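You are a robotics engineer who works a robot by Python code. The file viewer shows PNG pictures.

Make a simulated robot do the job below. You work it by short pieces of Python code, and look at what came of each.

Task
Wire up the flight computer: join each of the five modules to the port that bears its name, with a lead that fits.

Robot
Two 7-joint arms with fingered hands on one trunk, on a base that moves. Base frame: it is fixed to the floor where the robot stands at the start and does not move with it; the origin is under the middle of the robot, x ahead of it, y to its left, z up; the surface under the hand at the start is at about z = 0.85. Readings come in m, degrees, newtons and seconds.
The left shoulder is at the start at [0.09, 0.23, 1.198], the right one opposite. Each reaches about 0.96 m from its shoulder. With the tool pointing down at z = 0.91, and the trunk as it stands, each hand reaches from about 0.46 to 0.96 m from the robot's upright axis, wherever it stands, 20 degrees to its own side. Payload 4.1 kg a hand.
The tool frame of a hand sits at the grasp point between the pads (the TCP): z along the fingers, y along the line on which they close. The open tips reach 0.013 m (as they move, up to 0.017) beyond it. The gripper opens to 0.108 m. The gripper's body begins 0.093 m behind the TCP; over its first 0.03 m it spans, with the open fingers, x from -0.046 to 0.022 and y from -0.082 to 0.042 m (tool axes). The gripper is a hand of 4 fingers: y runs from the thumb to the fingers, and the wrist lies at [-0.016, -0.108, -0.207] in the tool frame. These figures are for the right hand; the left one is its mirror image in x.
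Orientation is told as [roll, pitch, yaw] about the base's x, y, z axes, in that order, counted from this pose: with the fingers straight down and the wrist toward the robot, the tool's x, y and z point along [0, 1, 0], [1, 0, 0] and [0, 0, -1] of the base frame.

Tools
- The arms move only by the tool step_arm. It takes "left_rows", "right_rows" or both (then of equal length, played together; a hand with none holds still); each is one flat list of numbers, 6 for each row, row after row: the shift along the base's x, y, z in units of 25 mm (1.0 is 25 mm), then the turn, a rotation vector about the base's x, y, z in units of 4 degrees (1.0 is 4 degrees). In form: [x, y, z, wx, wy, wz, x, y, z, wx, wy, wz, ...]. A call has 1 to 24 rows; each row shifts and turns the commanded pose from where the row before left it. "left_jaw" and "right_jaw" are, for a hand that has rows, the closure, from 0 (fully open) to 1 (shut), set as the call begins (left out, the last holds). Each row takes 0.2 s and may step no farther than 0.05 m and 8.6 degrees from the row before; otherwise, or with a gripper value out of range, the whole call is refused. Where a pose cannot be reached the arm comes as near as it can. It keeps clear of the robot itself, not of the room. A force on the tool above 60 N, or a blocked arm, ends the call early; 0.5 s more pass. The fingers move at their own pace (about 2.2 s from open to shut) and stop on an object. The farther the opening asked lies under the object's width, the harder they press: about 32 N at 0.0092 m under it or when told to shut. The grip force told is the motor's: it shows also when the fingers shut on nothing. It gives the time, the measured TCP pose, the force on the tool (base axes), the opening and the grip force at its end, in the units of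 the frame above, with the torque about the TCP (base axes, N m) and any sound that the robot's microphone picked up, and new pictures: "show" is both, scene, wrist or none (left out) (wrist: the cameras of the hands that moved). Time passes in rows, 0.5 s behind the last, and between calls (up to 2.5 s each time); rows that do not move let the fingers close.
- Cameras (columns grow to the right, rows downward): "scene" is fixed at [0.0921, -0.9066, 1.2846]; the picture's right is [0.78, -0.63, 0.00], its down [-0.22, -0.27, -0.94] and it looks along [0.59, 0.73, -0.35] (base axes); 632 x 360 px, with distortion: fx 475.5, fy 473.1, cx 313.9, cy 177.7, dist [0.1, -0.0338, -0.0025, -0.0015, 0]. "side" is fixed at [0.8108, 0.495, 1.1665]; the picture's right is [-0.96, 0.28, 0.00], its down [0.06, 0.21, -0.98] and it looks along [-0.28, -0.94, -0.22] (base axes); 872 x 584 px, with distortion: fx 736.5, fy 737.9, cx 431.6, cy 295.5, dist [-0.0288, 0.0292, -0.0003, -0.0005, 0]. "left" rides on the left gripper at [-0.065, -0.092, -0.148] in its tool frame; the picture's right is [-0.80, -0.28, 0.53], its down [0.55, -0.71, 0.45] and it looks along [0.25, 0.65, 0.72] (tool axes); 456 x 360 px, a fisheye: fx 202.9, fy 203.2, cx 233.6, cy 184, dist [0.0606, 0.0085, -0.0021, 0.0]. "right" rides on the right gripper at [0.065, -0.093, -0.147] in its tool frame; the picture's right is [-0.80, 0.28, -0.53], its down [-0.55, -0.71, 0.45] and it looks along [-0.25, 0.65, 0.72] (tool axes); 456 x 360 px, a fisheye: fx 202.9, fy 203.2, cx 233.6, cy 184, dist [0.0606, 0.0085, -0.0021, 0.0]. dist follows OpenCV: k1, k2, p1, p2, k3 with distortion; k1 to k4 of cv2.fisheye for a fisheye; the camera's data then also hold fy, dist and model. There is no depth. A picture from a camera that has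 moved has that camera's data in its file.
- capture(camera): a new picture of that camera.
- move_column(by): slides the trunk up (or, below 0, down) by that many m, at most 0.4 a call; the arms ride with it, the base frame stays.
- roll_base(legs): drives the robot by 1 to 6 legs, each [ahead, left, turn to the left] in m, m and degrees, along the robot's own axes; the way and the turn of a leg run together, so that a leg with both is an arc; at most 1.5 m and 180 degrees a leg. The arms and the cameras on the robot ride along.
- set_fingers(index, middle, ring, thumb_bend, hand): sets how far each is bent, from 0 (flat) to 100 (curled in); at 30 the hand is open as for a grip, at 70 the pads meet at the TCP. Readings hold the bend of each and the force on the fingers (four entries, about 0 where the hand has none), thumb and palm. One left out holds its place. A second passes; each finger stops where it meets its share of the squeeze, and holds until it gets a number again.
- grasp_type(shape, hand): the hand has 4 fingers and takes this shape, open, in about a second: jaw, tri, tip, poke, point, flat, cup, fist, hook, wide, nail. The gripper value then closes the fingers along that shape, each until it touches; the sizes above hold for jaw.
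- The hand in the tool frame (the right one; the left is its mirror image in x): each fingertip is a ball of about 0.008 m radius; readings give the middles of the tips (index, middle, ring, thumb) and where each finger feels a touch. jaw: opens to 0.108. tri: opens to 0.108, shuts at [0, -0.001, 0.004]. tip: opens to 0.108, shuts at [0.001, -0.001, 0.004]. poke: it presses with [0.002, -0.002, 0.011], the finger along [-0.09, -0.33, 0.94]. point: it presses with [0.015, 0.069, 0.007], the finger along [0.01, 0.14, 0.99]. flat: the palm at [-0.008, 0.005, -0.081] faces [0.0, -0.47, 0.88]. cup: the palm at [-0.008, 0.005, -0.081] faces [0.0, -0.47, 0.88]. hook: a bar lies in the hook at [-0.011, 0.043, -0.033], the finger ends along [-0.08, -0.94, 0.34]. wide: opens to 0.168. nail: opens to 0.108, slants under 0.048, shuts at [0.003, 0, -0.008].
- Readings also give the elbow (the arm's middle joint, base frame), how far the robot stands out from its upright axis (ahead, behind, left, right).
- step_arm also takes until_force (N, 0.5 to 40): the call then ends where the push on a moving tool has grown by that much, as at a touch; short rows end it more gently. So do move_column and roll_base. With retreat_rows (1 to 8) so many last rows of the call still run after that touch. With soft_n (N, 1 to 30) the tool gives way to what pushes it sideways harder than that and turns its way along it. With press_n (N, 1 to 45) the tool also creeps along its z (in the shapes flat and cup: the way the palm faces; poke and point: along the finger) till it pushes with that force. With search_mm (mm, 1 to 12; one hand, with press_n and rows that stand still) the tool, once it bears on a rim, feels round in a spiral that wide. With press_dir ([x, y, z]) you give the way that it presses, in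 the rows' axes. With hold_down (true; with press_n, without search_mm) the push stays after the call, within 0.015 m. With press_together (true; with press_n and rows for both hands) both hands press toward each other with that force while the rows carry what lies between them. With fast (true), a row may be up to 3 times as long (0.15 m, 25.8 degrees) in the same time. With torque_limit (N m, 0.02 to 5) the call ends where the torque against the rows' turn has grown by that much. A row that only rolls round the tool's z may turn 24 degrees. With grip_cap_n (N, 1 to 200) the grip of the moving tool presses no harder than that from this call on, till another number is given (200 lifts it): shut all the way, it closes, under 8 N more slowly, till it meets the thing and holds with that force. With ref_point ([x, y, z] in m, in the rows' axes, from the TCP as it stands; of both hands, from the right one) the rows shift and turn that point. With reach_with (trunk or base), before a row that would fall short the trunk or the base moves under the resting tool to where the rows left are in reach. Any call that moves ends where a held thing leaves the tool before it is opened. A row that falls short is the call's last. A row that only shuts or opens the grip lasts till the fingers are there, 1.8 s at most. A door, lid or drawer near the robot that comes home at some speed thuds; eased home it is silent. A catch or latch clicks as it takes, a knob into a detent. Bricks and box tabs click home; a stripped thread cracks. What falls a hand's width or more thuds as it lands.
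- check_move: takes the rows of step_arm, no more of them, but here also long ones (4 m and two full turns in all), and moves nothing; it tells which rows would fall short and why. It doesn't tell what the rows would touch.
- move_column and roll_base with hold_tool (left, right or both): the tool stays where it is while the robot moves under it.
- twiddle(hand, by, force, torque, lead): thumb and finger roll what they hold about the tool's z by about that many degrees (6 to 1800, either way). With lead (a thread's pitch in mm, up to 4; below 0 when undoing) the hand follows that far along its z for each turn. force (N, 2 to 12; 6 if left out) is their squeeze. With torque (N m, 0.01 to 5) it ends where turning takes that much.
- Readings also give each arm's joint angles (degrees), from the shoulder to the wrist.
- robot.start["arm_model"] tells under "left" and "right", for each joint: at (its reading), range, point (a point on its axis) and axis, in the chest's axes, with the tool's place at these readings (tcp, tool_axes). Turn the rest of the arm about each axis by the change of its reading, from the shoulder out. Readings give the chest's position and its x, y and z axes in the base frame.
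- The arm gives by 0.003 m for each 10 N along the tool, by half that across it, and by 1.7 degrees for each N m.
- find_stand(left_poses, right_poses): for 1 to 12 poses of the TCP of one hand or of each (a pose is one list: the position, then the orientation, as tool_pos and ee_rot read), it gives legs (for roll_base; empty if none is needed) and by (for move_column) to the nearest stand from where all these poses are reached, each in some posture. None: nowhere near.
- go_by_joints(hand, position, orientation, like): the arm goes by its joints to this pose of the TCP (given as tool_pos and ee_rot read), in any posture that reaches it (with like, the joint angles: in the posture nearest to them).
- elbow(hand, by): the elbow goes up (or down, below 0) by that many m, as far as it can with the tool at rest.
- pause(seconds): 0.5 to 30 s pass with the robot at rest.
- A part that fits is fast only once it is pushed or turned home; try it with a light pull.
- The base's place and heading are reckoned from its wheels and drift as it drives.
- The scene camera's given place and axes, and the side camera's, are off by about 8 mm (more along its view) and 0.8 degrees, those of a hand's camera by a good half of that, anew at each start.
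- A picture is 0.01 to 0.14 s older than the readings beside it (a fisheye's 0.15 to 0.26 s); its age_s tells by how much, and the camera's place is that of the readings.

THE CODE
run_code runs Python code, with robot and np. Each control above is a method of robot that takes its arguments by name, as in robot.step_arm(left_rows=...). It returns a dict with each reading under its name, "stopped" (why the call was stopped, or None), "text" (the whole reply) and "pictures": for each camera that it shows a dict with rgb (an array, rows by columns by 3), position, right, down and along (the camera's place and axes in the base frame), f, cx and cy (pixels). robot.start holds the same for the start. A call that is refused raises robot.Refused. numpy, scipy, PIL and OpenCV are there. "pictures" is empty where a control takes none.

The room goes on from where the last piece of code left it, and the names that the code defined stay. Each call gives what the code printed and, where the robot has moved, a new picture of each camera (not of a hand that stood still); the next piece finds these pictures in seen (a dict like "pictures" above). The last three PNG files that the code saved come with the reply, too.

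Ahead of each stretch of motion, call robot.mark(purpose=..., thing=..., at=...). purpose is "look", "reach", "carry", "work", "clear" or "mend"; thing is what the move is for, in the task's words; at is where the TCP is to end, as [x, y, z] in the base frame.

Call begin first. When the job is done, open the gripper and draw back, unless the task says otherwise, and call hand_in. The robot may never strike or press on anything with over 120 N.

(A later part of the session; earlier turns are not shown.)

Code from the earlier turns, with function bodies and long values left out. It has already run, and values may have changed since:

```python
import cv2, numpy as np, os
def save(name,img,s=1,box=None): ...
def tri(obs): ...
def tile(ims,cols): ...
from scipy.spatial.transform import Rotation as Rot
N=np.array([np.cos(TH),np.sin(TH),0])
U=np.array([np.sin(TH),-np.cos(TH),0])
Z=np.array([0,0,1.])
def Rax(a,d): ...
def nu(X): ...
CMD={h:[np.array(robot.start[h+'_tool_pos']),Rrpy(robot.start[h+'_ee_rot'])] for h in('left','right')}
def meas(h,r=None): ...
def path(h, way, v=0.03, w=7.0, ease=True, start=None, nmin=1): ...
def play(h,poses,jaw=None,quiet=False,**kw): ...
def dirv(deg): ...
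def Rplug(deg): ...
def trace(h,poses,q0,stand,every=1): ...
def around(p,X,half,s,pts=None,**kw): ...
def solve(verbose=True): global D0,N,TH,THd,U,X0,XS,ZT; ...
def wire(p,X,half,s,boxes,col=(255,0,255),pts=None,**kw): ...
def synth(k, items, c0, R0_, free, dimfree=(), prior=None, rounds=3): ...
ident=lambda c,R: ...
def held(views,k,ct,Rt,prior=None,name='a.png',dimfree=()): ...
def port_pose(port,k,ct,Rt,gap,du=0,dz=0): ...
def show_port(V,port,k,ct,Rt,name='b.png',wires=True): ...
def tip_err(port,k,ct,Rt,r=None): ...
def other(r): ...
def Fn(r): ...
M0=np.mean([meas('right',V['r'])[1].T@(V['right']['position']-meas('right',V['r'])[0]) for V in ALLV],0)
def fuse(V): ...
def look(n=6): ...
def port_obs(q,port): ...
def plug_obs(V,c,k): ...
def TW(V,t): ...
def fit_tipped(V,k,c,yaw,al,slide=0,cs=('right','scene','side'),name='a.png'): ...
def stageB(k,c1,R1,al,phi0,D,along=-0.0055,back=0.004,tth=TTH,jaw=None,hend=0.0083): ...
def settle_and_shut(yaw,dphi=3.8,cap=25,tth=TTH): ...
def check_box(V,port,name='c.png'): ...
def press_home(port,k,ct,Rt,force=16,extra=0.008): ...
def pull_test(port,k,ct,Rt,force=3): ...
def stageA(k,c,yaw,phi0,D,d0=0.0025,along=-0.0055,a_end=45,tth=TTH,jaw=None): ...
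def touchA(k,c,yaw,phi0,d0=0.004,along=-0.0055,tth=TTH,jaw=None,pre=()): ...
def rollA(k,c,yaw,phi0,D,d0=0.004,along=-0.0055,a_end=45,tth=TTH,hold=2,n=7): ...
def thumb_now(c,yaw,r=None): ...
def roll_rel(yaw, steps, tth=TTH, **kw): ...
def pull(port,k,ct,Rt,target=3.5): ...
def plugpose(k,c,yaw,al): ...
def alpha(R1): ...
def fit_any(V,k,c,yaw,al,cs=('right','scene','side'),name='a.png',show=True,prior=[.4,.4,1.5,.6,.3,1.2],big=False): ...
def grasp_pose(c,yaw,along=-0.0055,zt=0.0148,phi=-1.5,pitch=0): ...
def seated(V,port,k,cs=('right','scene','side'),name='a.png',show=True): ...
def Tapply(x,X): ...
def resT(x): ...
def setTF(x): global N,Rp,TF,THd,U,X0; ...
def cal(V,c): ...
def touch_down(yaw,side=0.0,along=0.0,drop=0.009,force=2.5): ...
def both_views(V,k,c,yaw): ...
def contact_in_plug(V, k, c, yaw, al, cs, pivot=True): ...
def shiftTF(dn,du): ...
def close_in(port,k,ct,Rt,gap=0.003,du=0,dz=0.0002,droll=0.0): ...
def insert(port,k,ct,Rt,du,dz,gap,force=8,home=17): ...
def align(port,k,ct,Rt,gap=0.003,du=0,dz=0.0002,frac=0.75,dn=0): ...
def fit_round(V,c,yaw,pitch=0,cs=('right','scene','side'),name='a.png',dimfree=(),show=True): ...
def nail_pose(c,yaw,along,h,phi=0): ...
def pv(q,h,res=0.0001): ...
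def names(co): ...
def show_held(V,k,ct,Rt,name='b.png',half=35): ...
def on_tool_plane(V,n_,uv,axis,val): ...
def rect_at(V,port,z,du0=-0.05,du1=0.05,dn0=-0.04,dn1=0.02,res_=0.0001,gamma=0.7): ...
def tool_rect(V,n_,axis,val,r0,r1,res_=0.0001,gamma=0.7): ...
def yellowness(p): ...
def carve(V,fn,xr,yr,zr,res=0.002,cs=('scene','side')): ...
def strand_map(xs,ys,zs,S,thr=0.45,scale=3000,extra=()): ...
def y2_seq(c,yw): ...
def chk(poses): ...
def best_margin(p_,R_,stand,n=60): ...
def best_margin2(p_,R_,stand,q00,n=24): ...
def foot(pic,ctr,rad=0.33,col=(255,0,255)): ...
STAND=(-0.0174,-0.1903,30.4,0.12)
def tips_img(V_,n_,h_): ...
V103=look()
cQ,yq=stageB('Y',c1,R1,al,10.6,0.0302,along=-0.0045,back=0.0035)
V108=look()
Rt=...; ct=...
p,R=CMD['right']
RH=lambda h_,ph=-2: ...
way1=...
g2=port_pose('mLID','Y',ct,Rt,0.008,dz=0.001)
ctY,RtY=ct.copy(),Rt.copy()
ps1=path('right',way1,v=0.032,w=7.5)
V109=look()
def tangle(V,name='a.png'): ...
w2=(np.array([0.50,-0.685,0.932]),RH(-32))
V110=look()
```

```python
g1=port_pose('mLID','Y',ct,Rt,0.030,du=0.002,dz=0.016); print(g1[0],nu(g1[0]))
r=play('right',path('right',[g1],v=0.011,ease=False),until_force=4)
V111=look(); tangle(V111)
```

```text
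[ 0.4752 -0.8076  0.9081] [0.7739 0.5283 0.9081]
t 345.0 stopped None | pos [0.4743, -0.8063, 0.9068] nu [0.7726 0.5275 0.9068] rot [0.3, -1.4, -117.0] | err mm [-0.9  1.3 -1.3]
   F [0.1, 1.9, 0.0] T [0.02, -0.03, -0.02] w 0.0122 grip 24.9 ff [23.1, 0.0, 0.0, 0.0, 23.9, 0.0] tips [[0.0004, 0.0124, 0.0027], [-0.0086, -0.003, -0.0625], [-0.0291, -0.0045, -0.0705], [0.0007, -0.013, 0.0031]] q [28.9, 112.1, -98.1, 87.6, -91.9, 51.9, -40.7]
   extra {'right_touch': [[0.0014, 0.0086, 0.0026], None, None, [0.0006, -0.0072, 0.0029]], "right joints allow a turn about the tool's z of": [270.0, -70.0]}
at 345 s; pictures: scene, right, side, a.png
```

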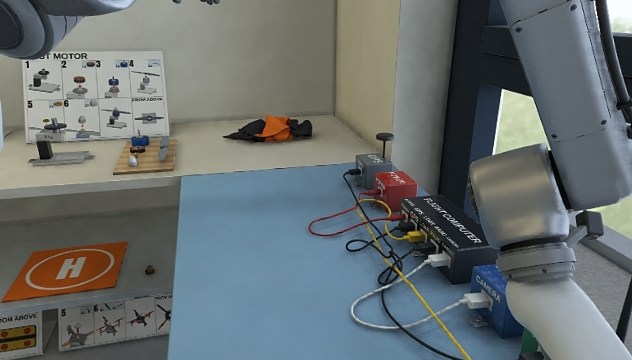

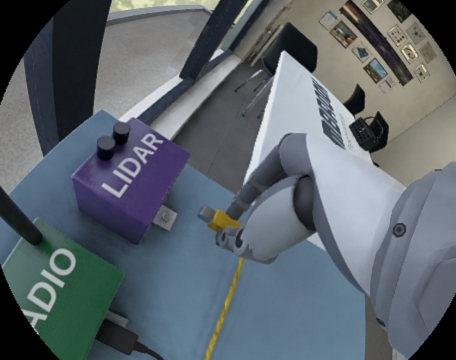

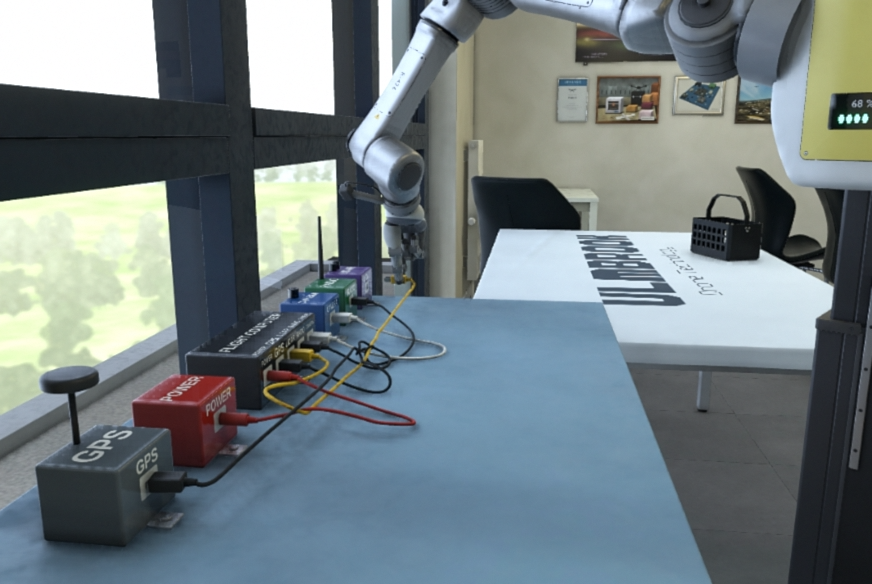

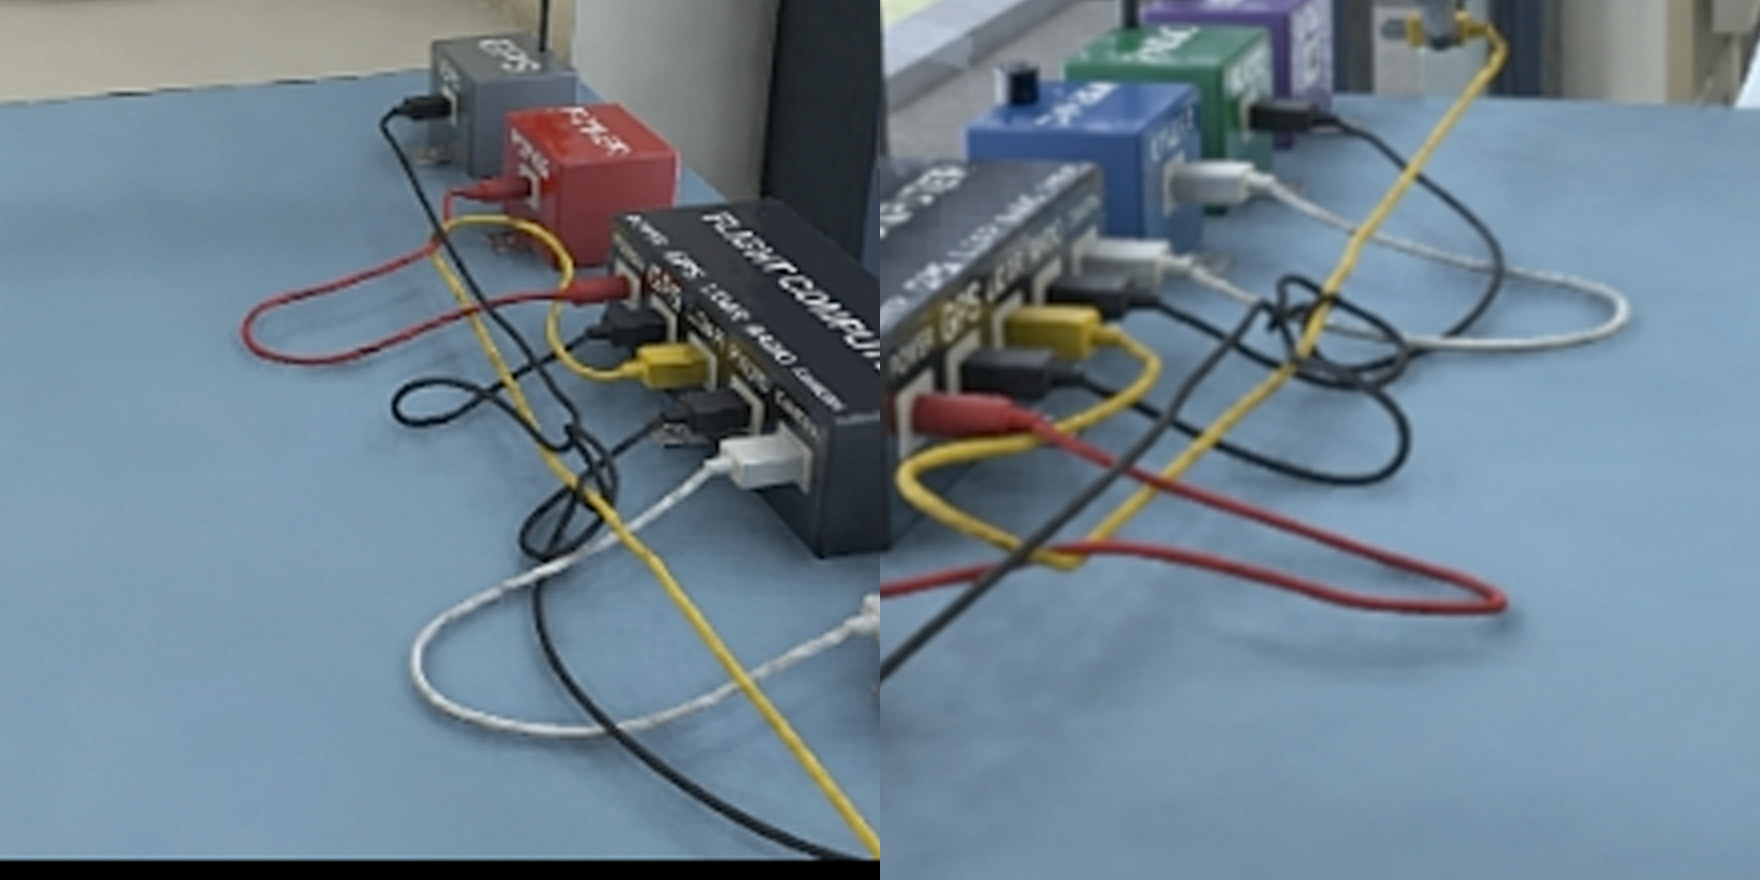

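```python
check_box(V111,'mLID',name='c.png')
save('b.png',tile([rect_at(V111,'mLID',ZT+0.002,-0.03,0.03,-0.035,0.01),rect_at(V110,'mLID',ZT+0.002,-0.03,0.03,-0.035,0.01),rect_at(V111,'mRAD',ZT+0.002,-0.03,0.03,-0.035,0.01)],3))
p,R=CMD['right']
robot.mark(purpose='carry',thing='LIDAR lead (draw slack through the tangle)',at=[round(float(v),4) for v in p+U*0.035])
r=play('right',path('right',[(p+U*0.035-Z*0.003,R)],v=0.008,ease=False),until_force=3)
V112=look(); tangle(V112)
```

```text
t 347.0 stopped None | pos [0.4585, -0.8393, 0.9034] nu [0.7723 0.5641 0.9034] rot [0.3, -1.4, -117.0] | err mm [-1.8 -0.1 -1.7]
   F [0.5, -0.1, -0.1] T [-0.01, 0.01, -0.04] w 0.0122 grip 25.3 ff [23.2, 0.0, 0.1, 0.0, 24.1, 0.0] tips [[0.0004, 0.0124, 0.0027], [-0.0086, -0.003, -0.0625], [-0.0291, -0.0045, -0.0705], [0.0007, -0.013, 0.0031]] q [26.0, 112.0, -100.7, 84.3, -88.4, 46.4, -45.1]
   extra {'right_touch': [[0.0006, 0.0091, 0.0024], None, None, [0.0002, -0.0065, 0.0038]], "right joints allow a turn about the tool's z of": [280.0, -60.0]}
at 347 s; pictures: scene, right, side, c.png, b.png, a.png
```

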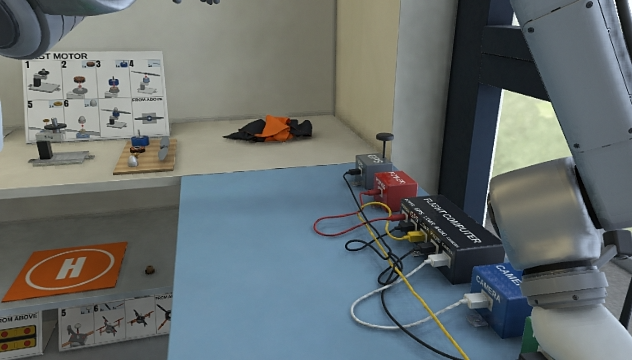

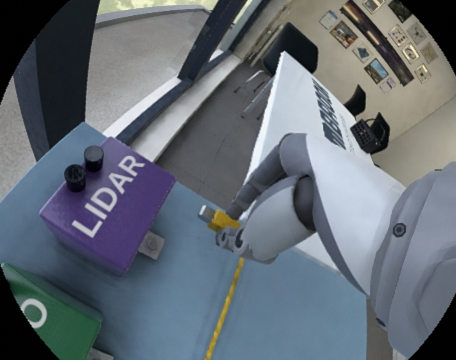

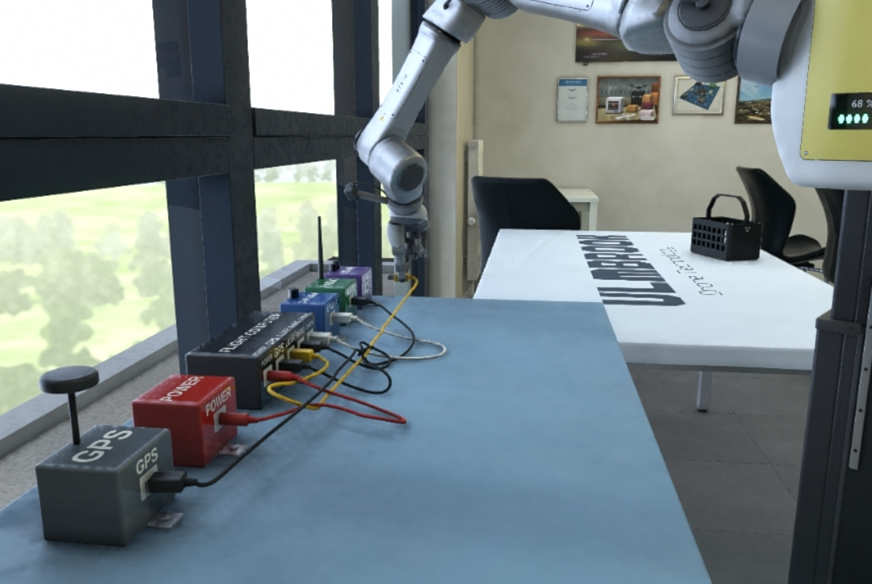

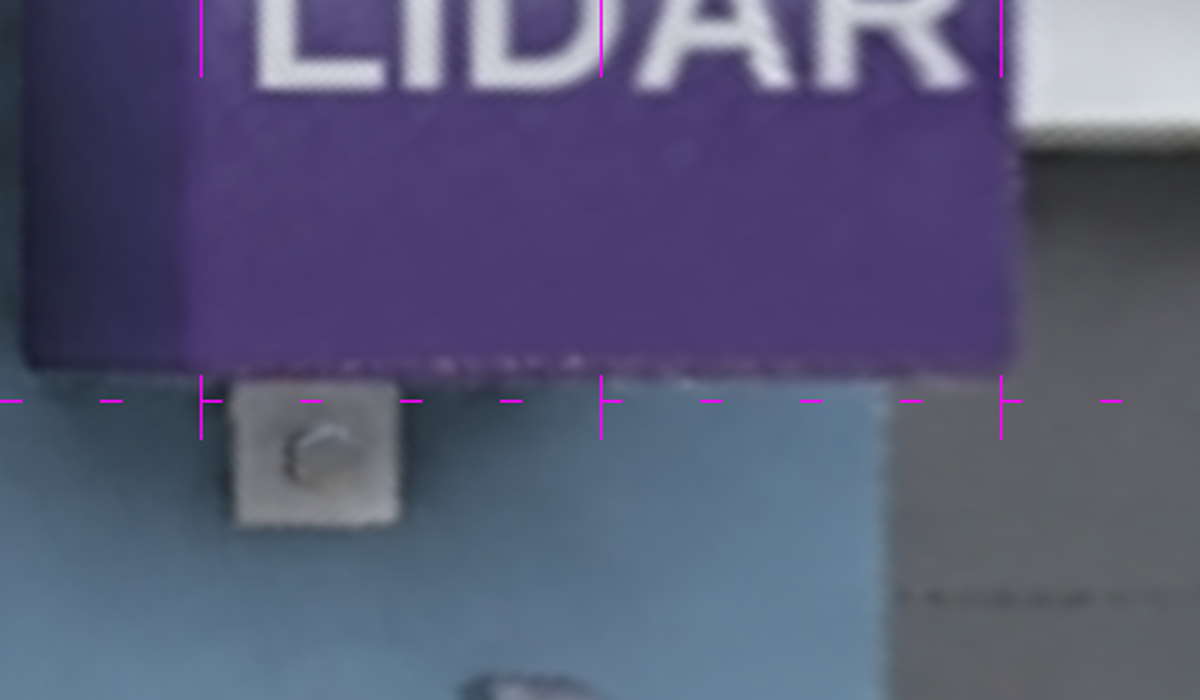

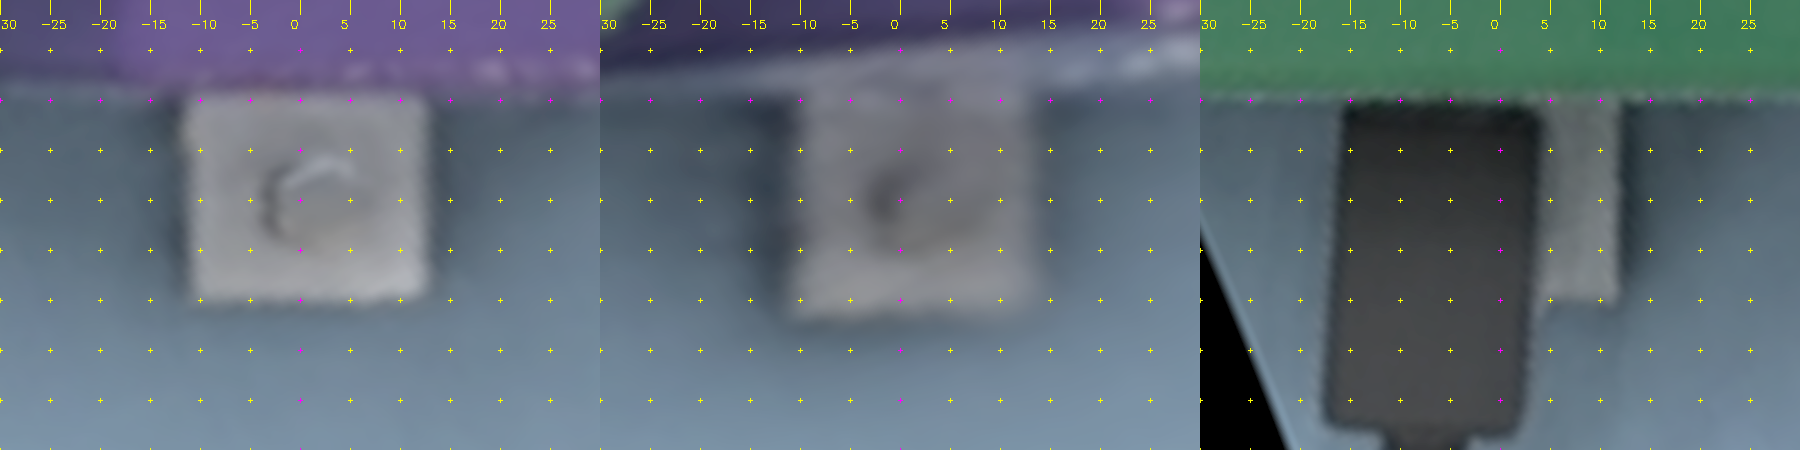

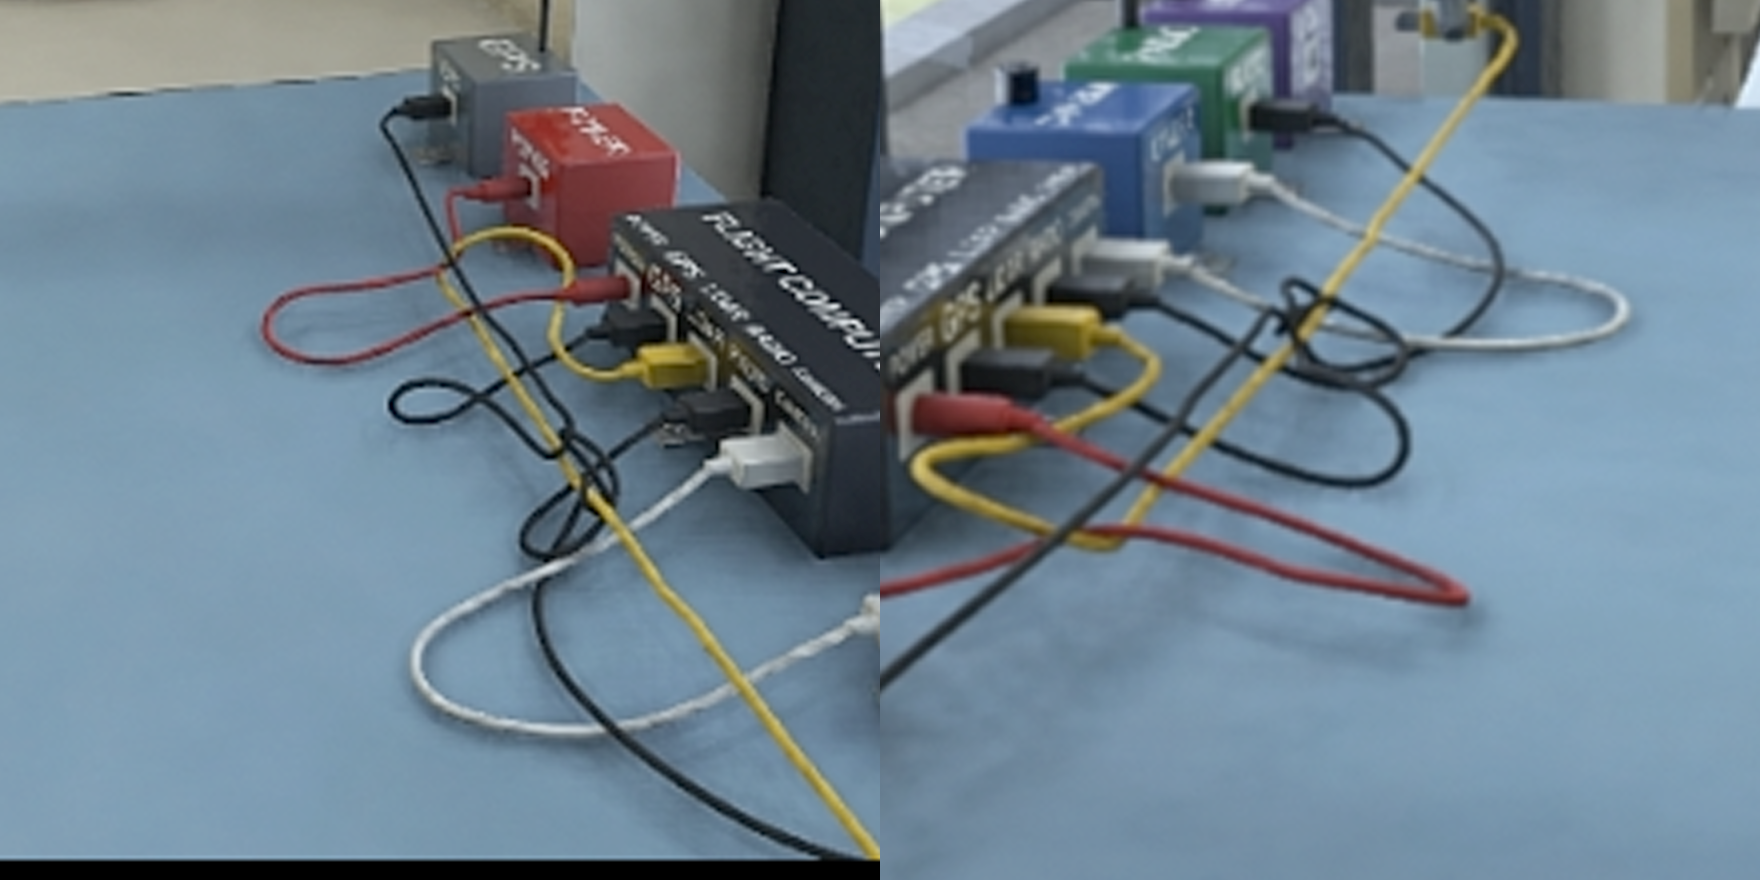

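```python
ct,Rt=held([(V110,('right','scene')),(V111,('right','side')),(V112,('right','side'))],'Y',ctY,RtY,prior=[.7,.7,1,1,1,.7])
ims=[tool_rect(V_,'right',2,0.003,(-0.020,0.034),(-0.018,0.018)) for V_ in(V108,V110,V112)]
ims+=[tool_rect(V110,'scene',1,0.0,(-0.020,0.034),(-0.011,0.025)),tool_rect(V109,'scene',1,0.0,(-0.020,0.034),(-0.011,0.025)),tool_rect(V111,'side',1,0.0,(-0.020,0.034),(-0.011,0.025))]
save('b.png',tile(ims,3))
Xa,res_=tri([(cal(V110,'right'),np.array([113.,20.])),(cal(V109,'right'),np.array([180.,16.])),(cal(V110,'side'),np.array([319.,216.5]))]); print('antenna top',Xa,nu(Xa),res_)
pf,Rf=port_pose('mLID','Y',ct,Rt,-0.0135,du=0.001); cam_=pf+Rf@M0; print('camera at seat',nu(cam_),'minus antenna',np.round(nu(cam_-Xa)*1000))
qq=cal(V103,'side'); cm=V103['right']['position']; q2=cal(V112,'side'); cm2=V112['right']['position']
save('c.png',tile([around(qq,cm,50,6),around(q2,cm2,30,10,pts=np.array([cm2,Xa]))],2))
```

```text
in tool: centre [4.2 1.  6.4] rot xyz [-1.2 -1.7  0.6] tip [30.1  1.3  7.2] sd [0.05 0.06 0.07 0.12 0.08 0.07] rms 0.88 
antenna top [ 0.6237 -0.7751  1.0248] [0.8945 0.4357 1.0248] [array([0.8, 1.4]), array([-0.3, -0. ]), array([-0.3, -0.4])]
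camera at seat [0.8775 0.438  1.0424] minus antenna [-17.   2.  18.]
at 347 s; pictures: a.png, b.png, c.png
```

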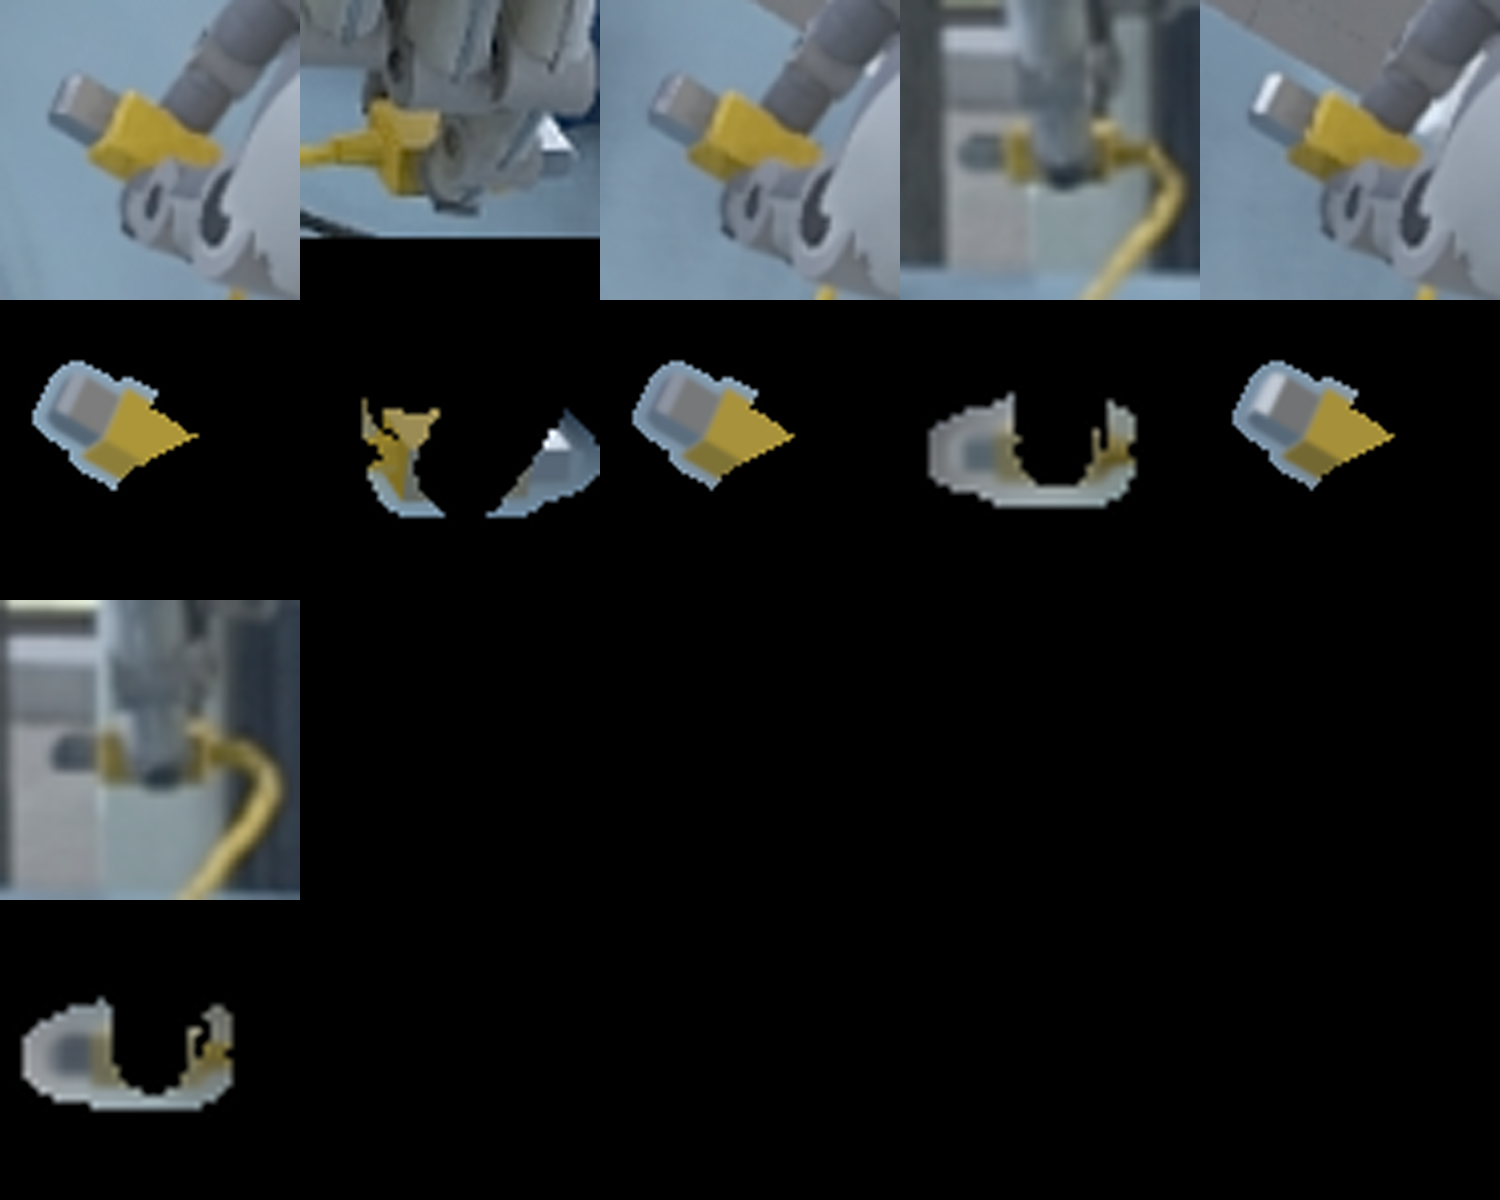

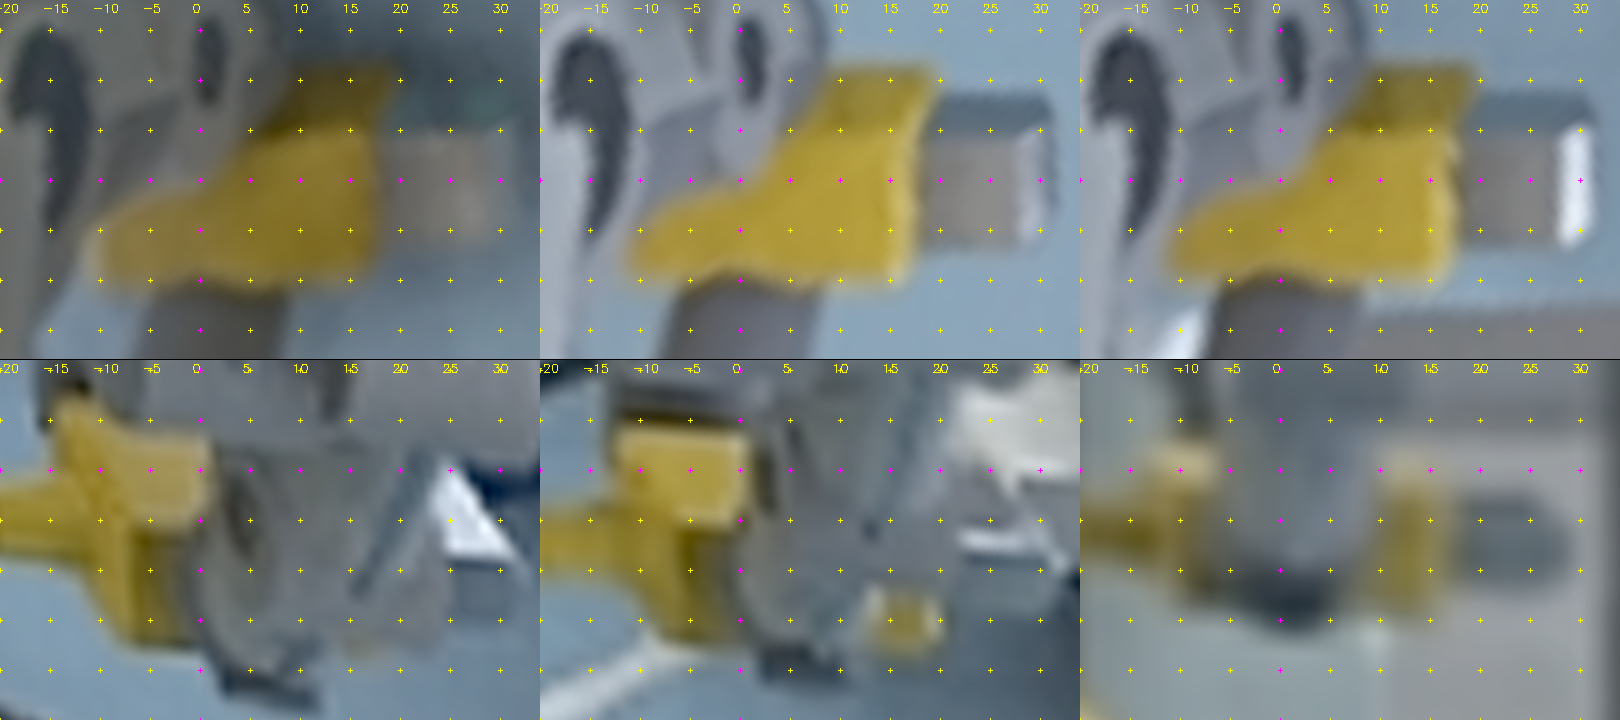

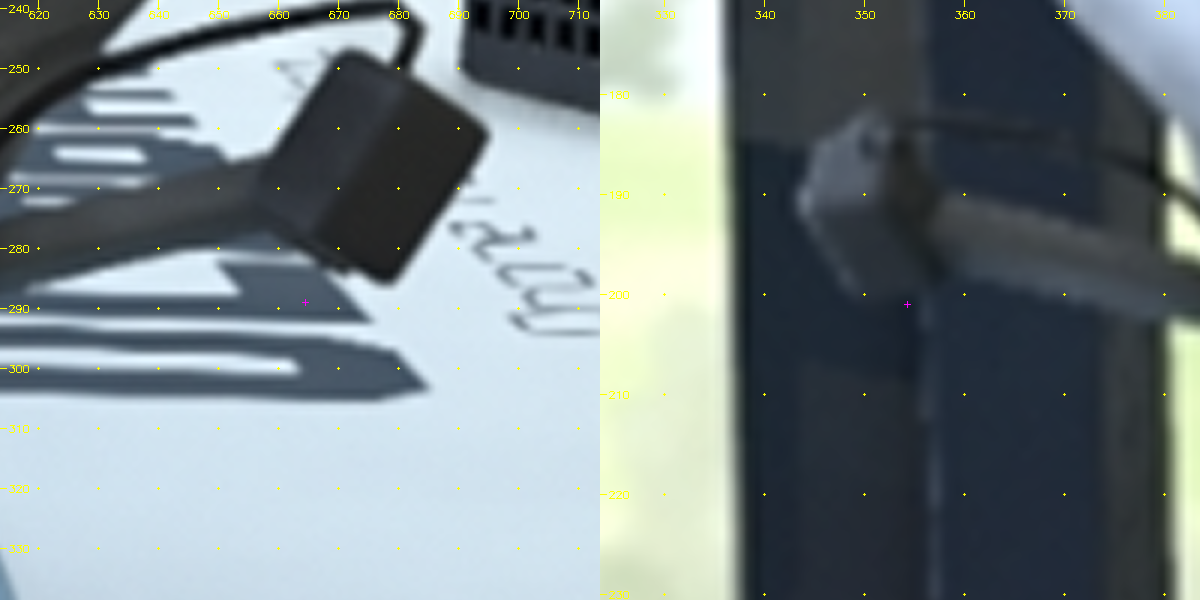

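```python
Rt=Rot.from_euler('xyz',[0,-1.6,0.2],degrees=True).as_matrix(); ct=np.array([0.0042,0.001,0.0066])
g1=port_pose('mLID','Y',ct,Rt,0.017,du=0.002,dz=0.003); g2=port_pose('mLID','Y',ct,Rt,0.0045,du=0.0008,dz=0.0010)
robot.mark(purpose='carry',thing='LIDAR lead plug to the LIDAR module port',at=[round(float(v),4) for v in g2[0]])
ps=path('right',[g1],v=0.012,w=2,ease=False); ps+=path('right',[g2],v=0.006,start=g1,ease=False); ps.append(ps[-1])
r=play('right',ps)
V113=look()
show_port(V113,'mLID','Y',ct,Rt); check_box(V113,'mLID')
pm_,Rm_=meas('right',V113['r'])
c1_,R1_,dim,inf=synth('Y',[(V113,'side',1,ident)],pm_+Rm_@ct,Rm_@Rt,[('t',N),('t',Z)],prior=[.4,.4]); print('side only shift n,z',inf['x'],inf['sd'])
zt=(pm_+Rm_@(ct+Rt[:,0]*0.0259))[2]
save('a.png',tile([rect_at(V113,'mLID',ZT+0.002,-0.03,0.03,-0.03,0.006),rect_at(V113,'mLID',zt+0.00415,-0.03,0.03,-0.03,0.006),tool_rect(V113,'right',2,0.003,(-0.020,0.040),(-0.018,0.018))],3))
```

```text
t 349.1 stopped None | pos [0.4988, -0.8176, 0.8906] nu [0.7995 0.5273 0.8906] rot [1.6, -0.1, -114.9] | err mm [ 0.1  0.3 -1.9]
   F [-0.3, -0.1, -0.4] T [0.0, -0.03, -0.01] w 0.0122 grip 25.0 ff [23.5, 0.0, 0.0, 0.0, 23.5, 0.0] tips [[0.0004, 0.0124, 0.0027], [-0.0086, -0.003, -0.0625], [-0.0291, -0.0045, -0.0705], [0.0007, -0.013, 0.0031]] q [27.7, 109.1, -97.5, 82.5, -90.5, 48.8, -43.8]
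   extra {'right_touch': [[0.0011, 0.0088, 0.0033], None, None, [-0.0005, -0.0078, 0.0026]], "right joints allow a turn about the tool's z of": [280.0, -60.0]}
tip minus port (n,u,z) mm [-5.6 -0.4 -0.6] plug angles in port frame [-0.1  0.  -0.1]
side only shift n,z [-2.34  0.02] [0.37 0.24]
at 349 s; pictures: scene, right, side, b.png, c.png, a.png
```

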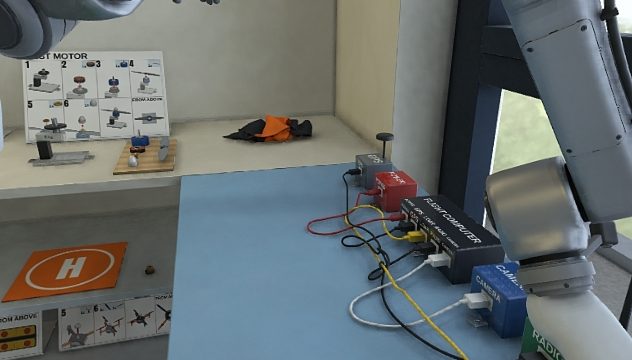

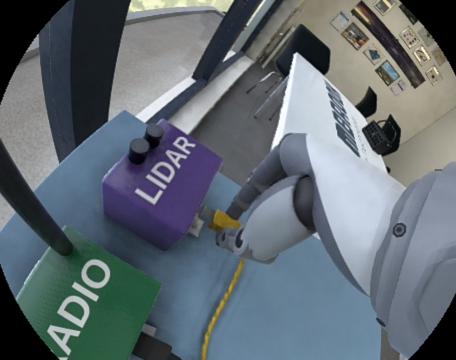

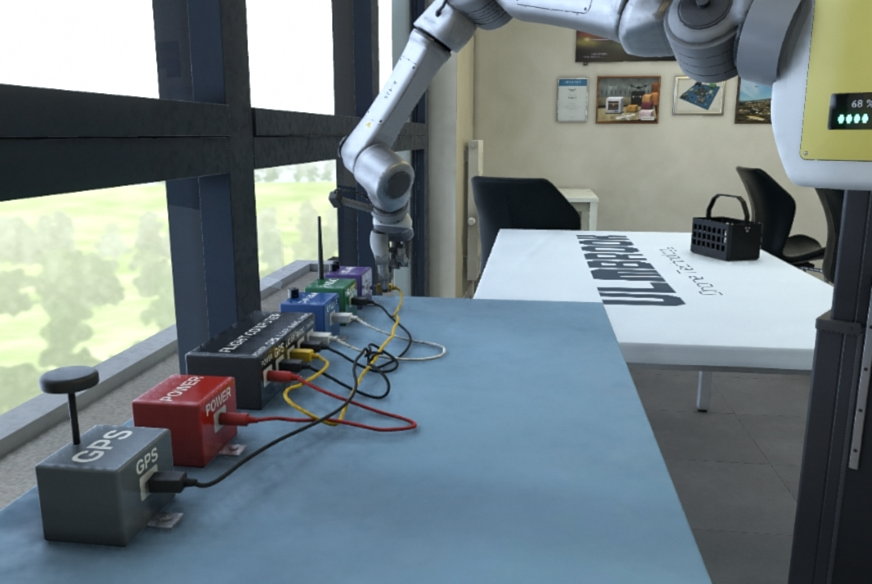

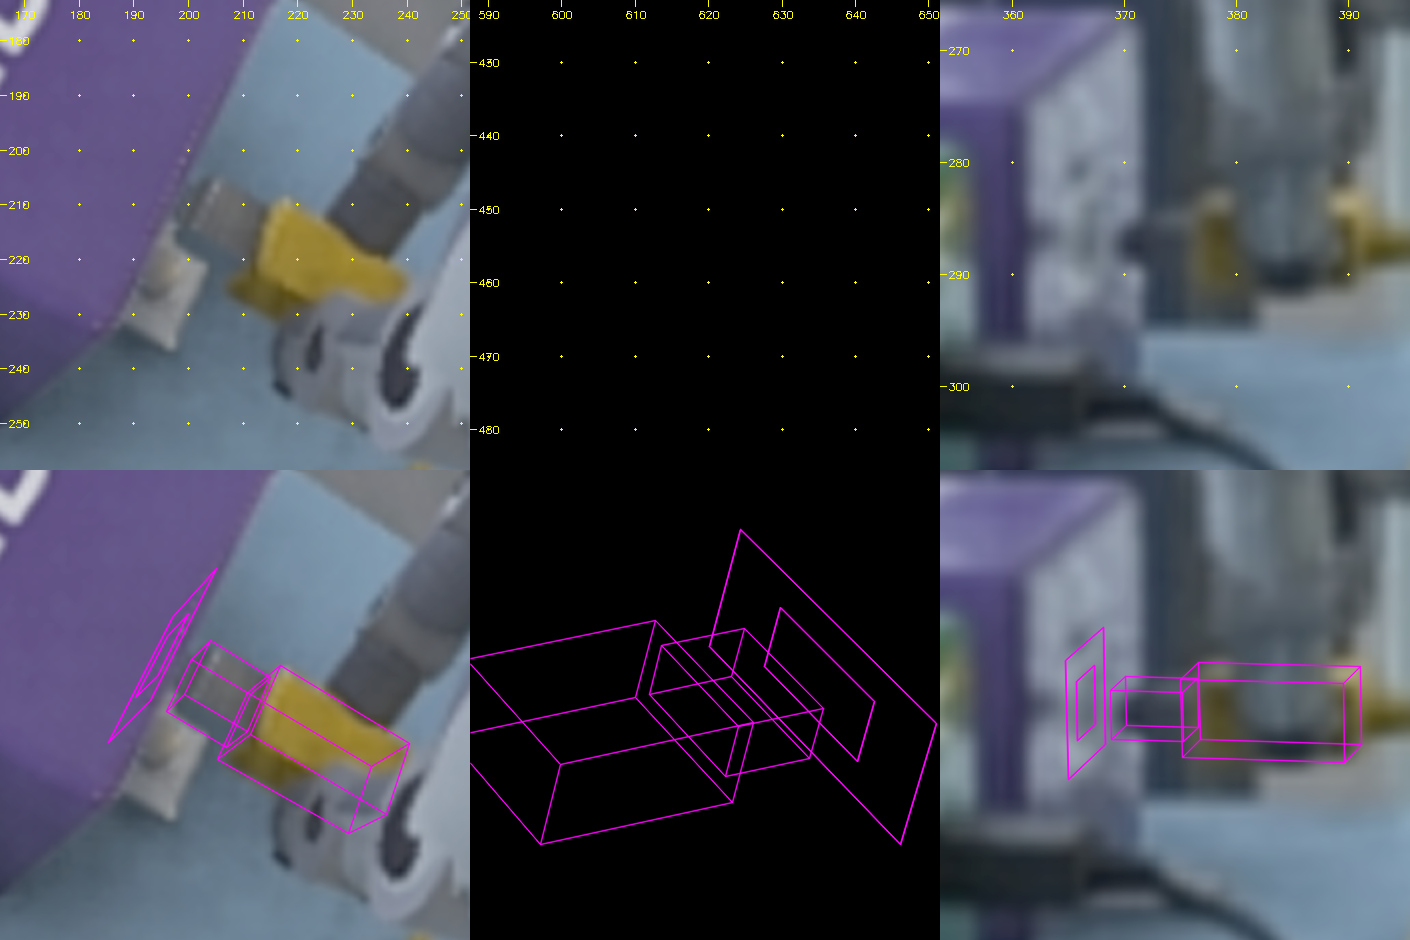

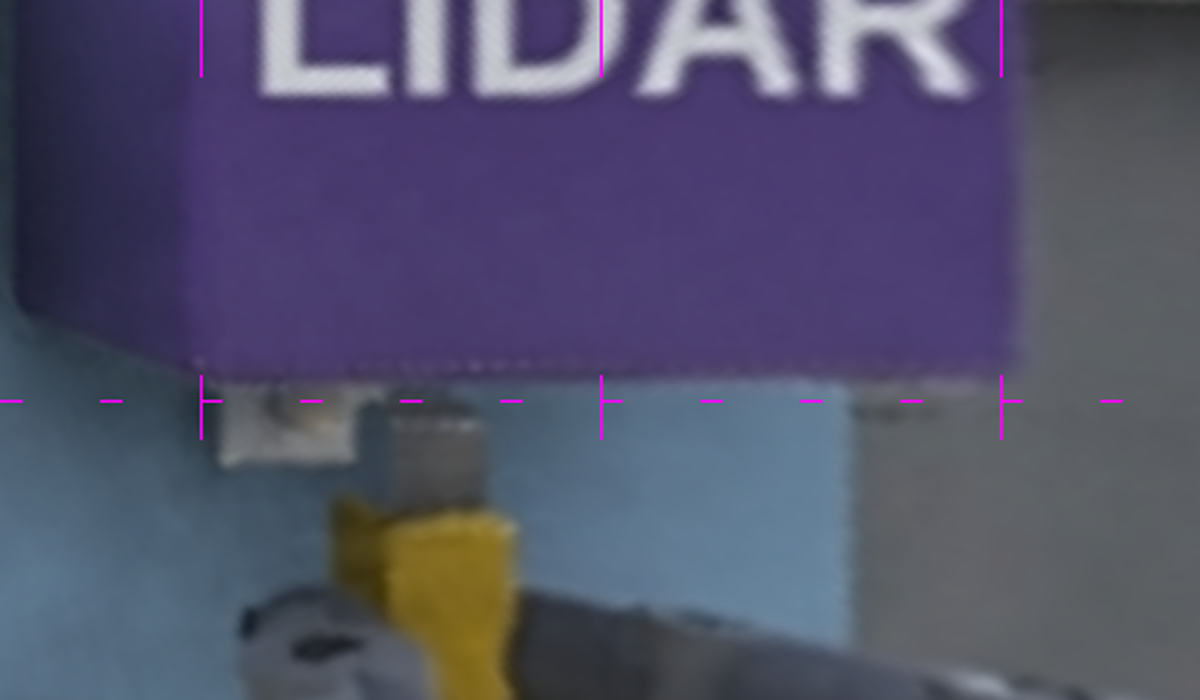

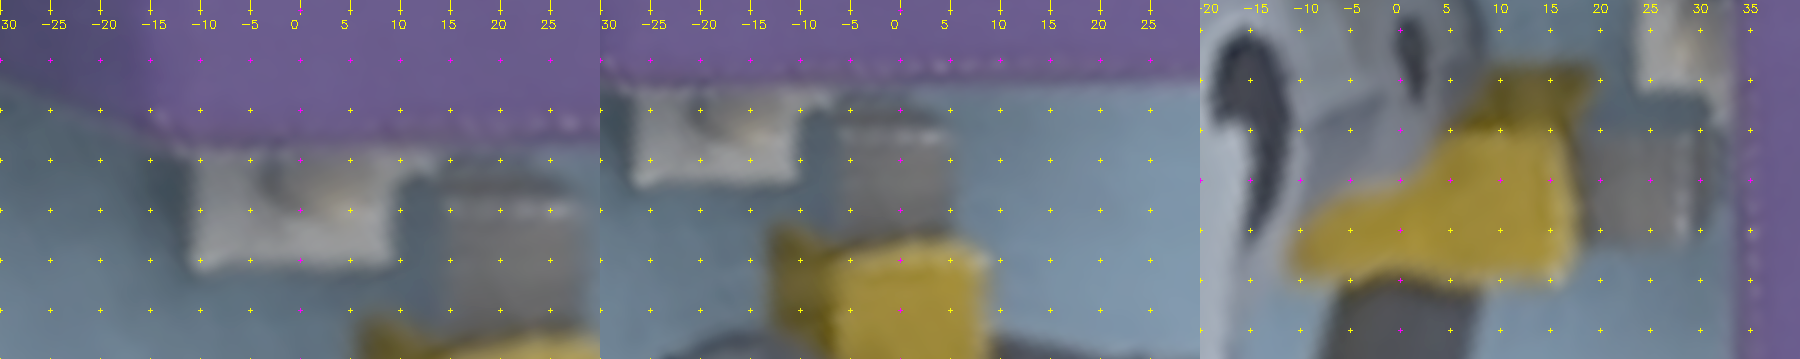

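```python
robot.mark(purpose='work',thing='LIDAR lead plug into the LIDAR module port',at=[round(float(x),4) for x in port_pose('mLID','Y',ct,Rt,-0.0122,du=0.001)[0]])
V114=align('mLID','Y',ct,Rt,du=0.0011,dz=0.0001,dn=0.001,frac=0.9)
pm_,Rm_=meas('right',V114['r']); zt=(pm_+Rm_@(ct+Rt[:,0]*0.0259))[2]
save('a.png',tile([rect_at(V114,'mLID',ZT+0.002,-0.03,0.03,-0.03,0.006),rect_at(V114,'mLID',zt+0.00415,-0.03,0.03,-0.03,0.006),tool_rect(V114,'right',2,0.003,(-0.020,0.040),(-0.018,0.018))],3))
```

```text
fixed only, shift nuz [-2.11  0.27  0.31] [0.38 1.22 0.36] None
tip minus port (n,u,z) mm [-2.3  1.6 -0.9] plug angles in port frame [-0.1  0.  -0.1]
at 350 s; pictures: scene, side, b.png, c.png, a.png
```

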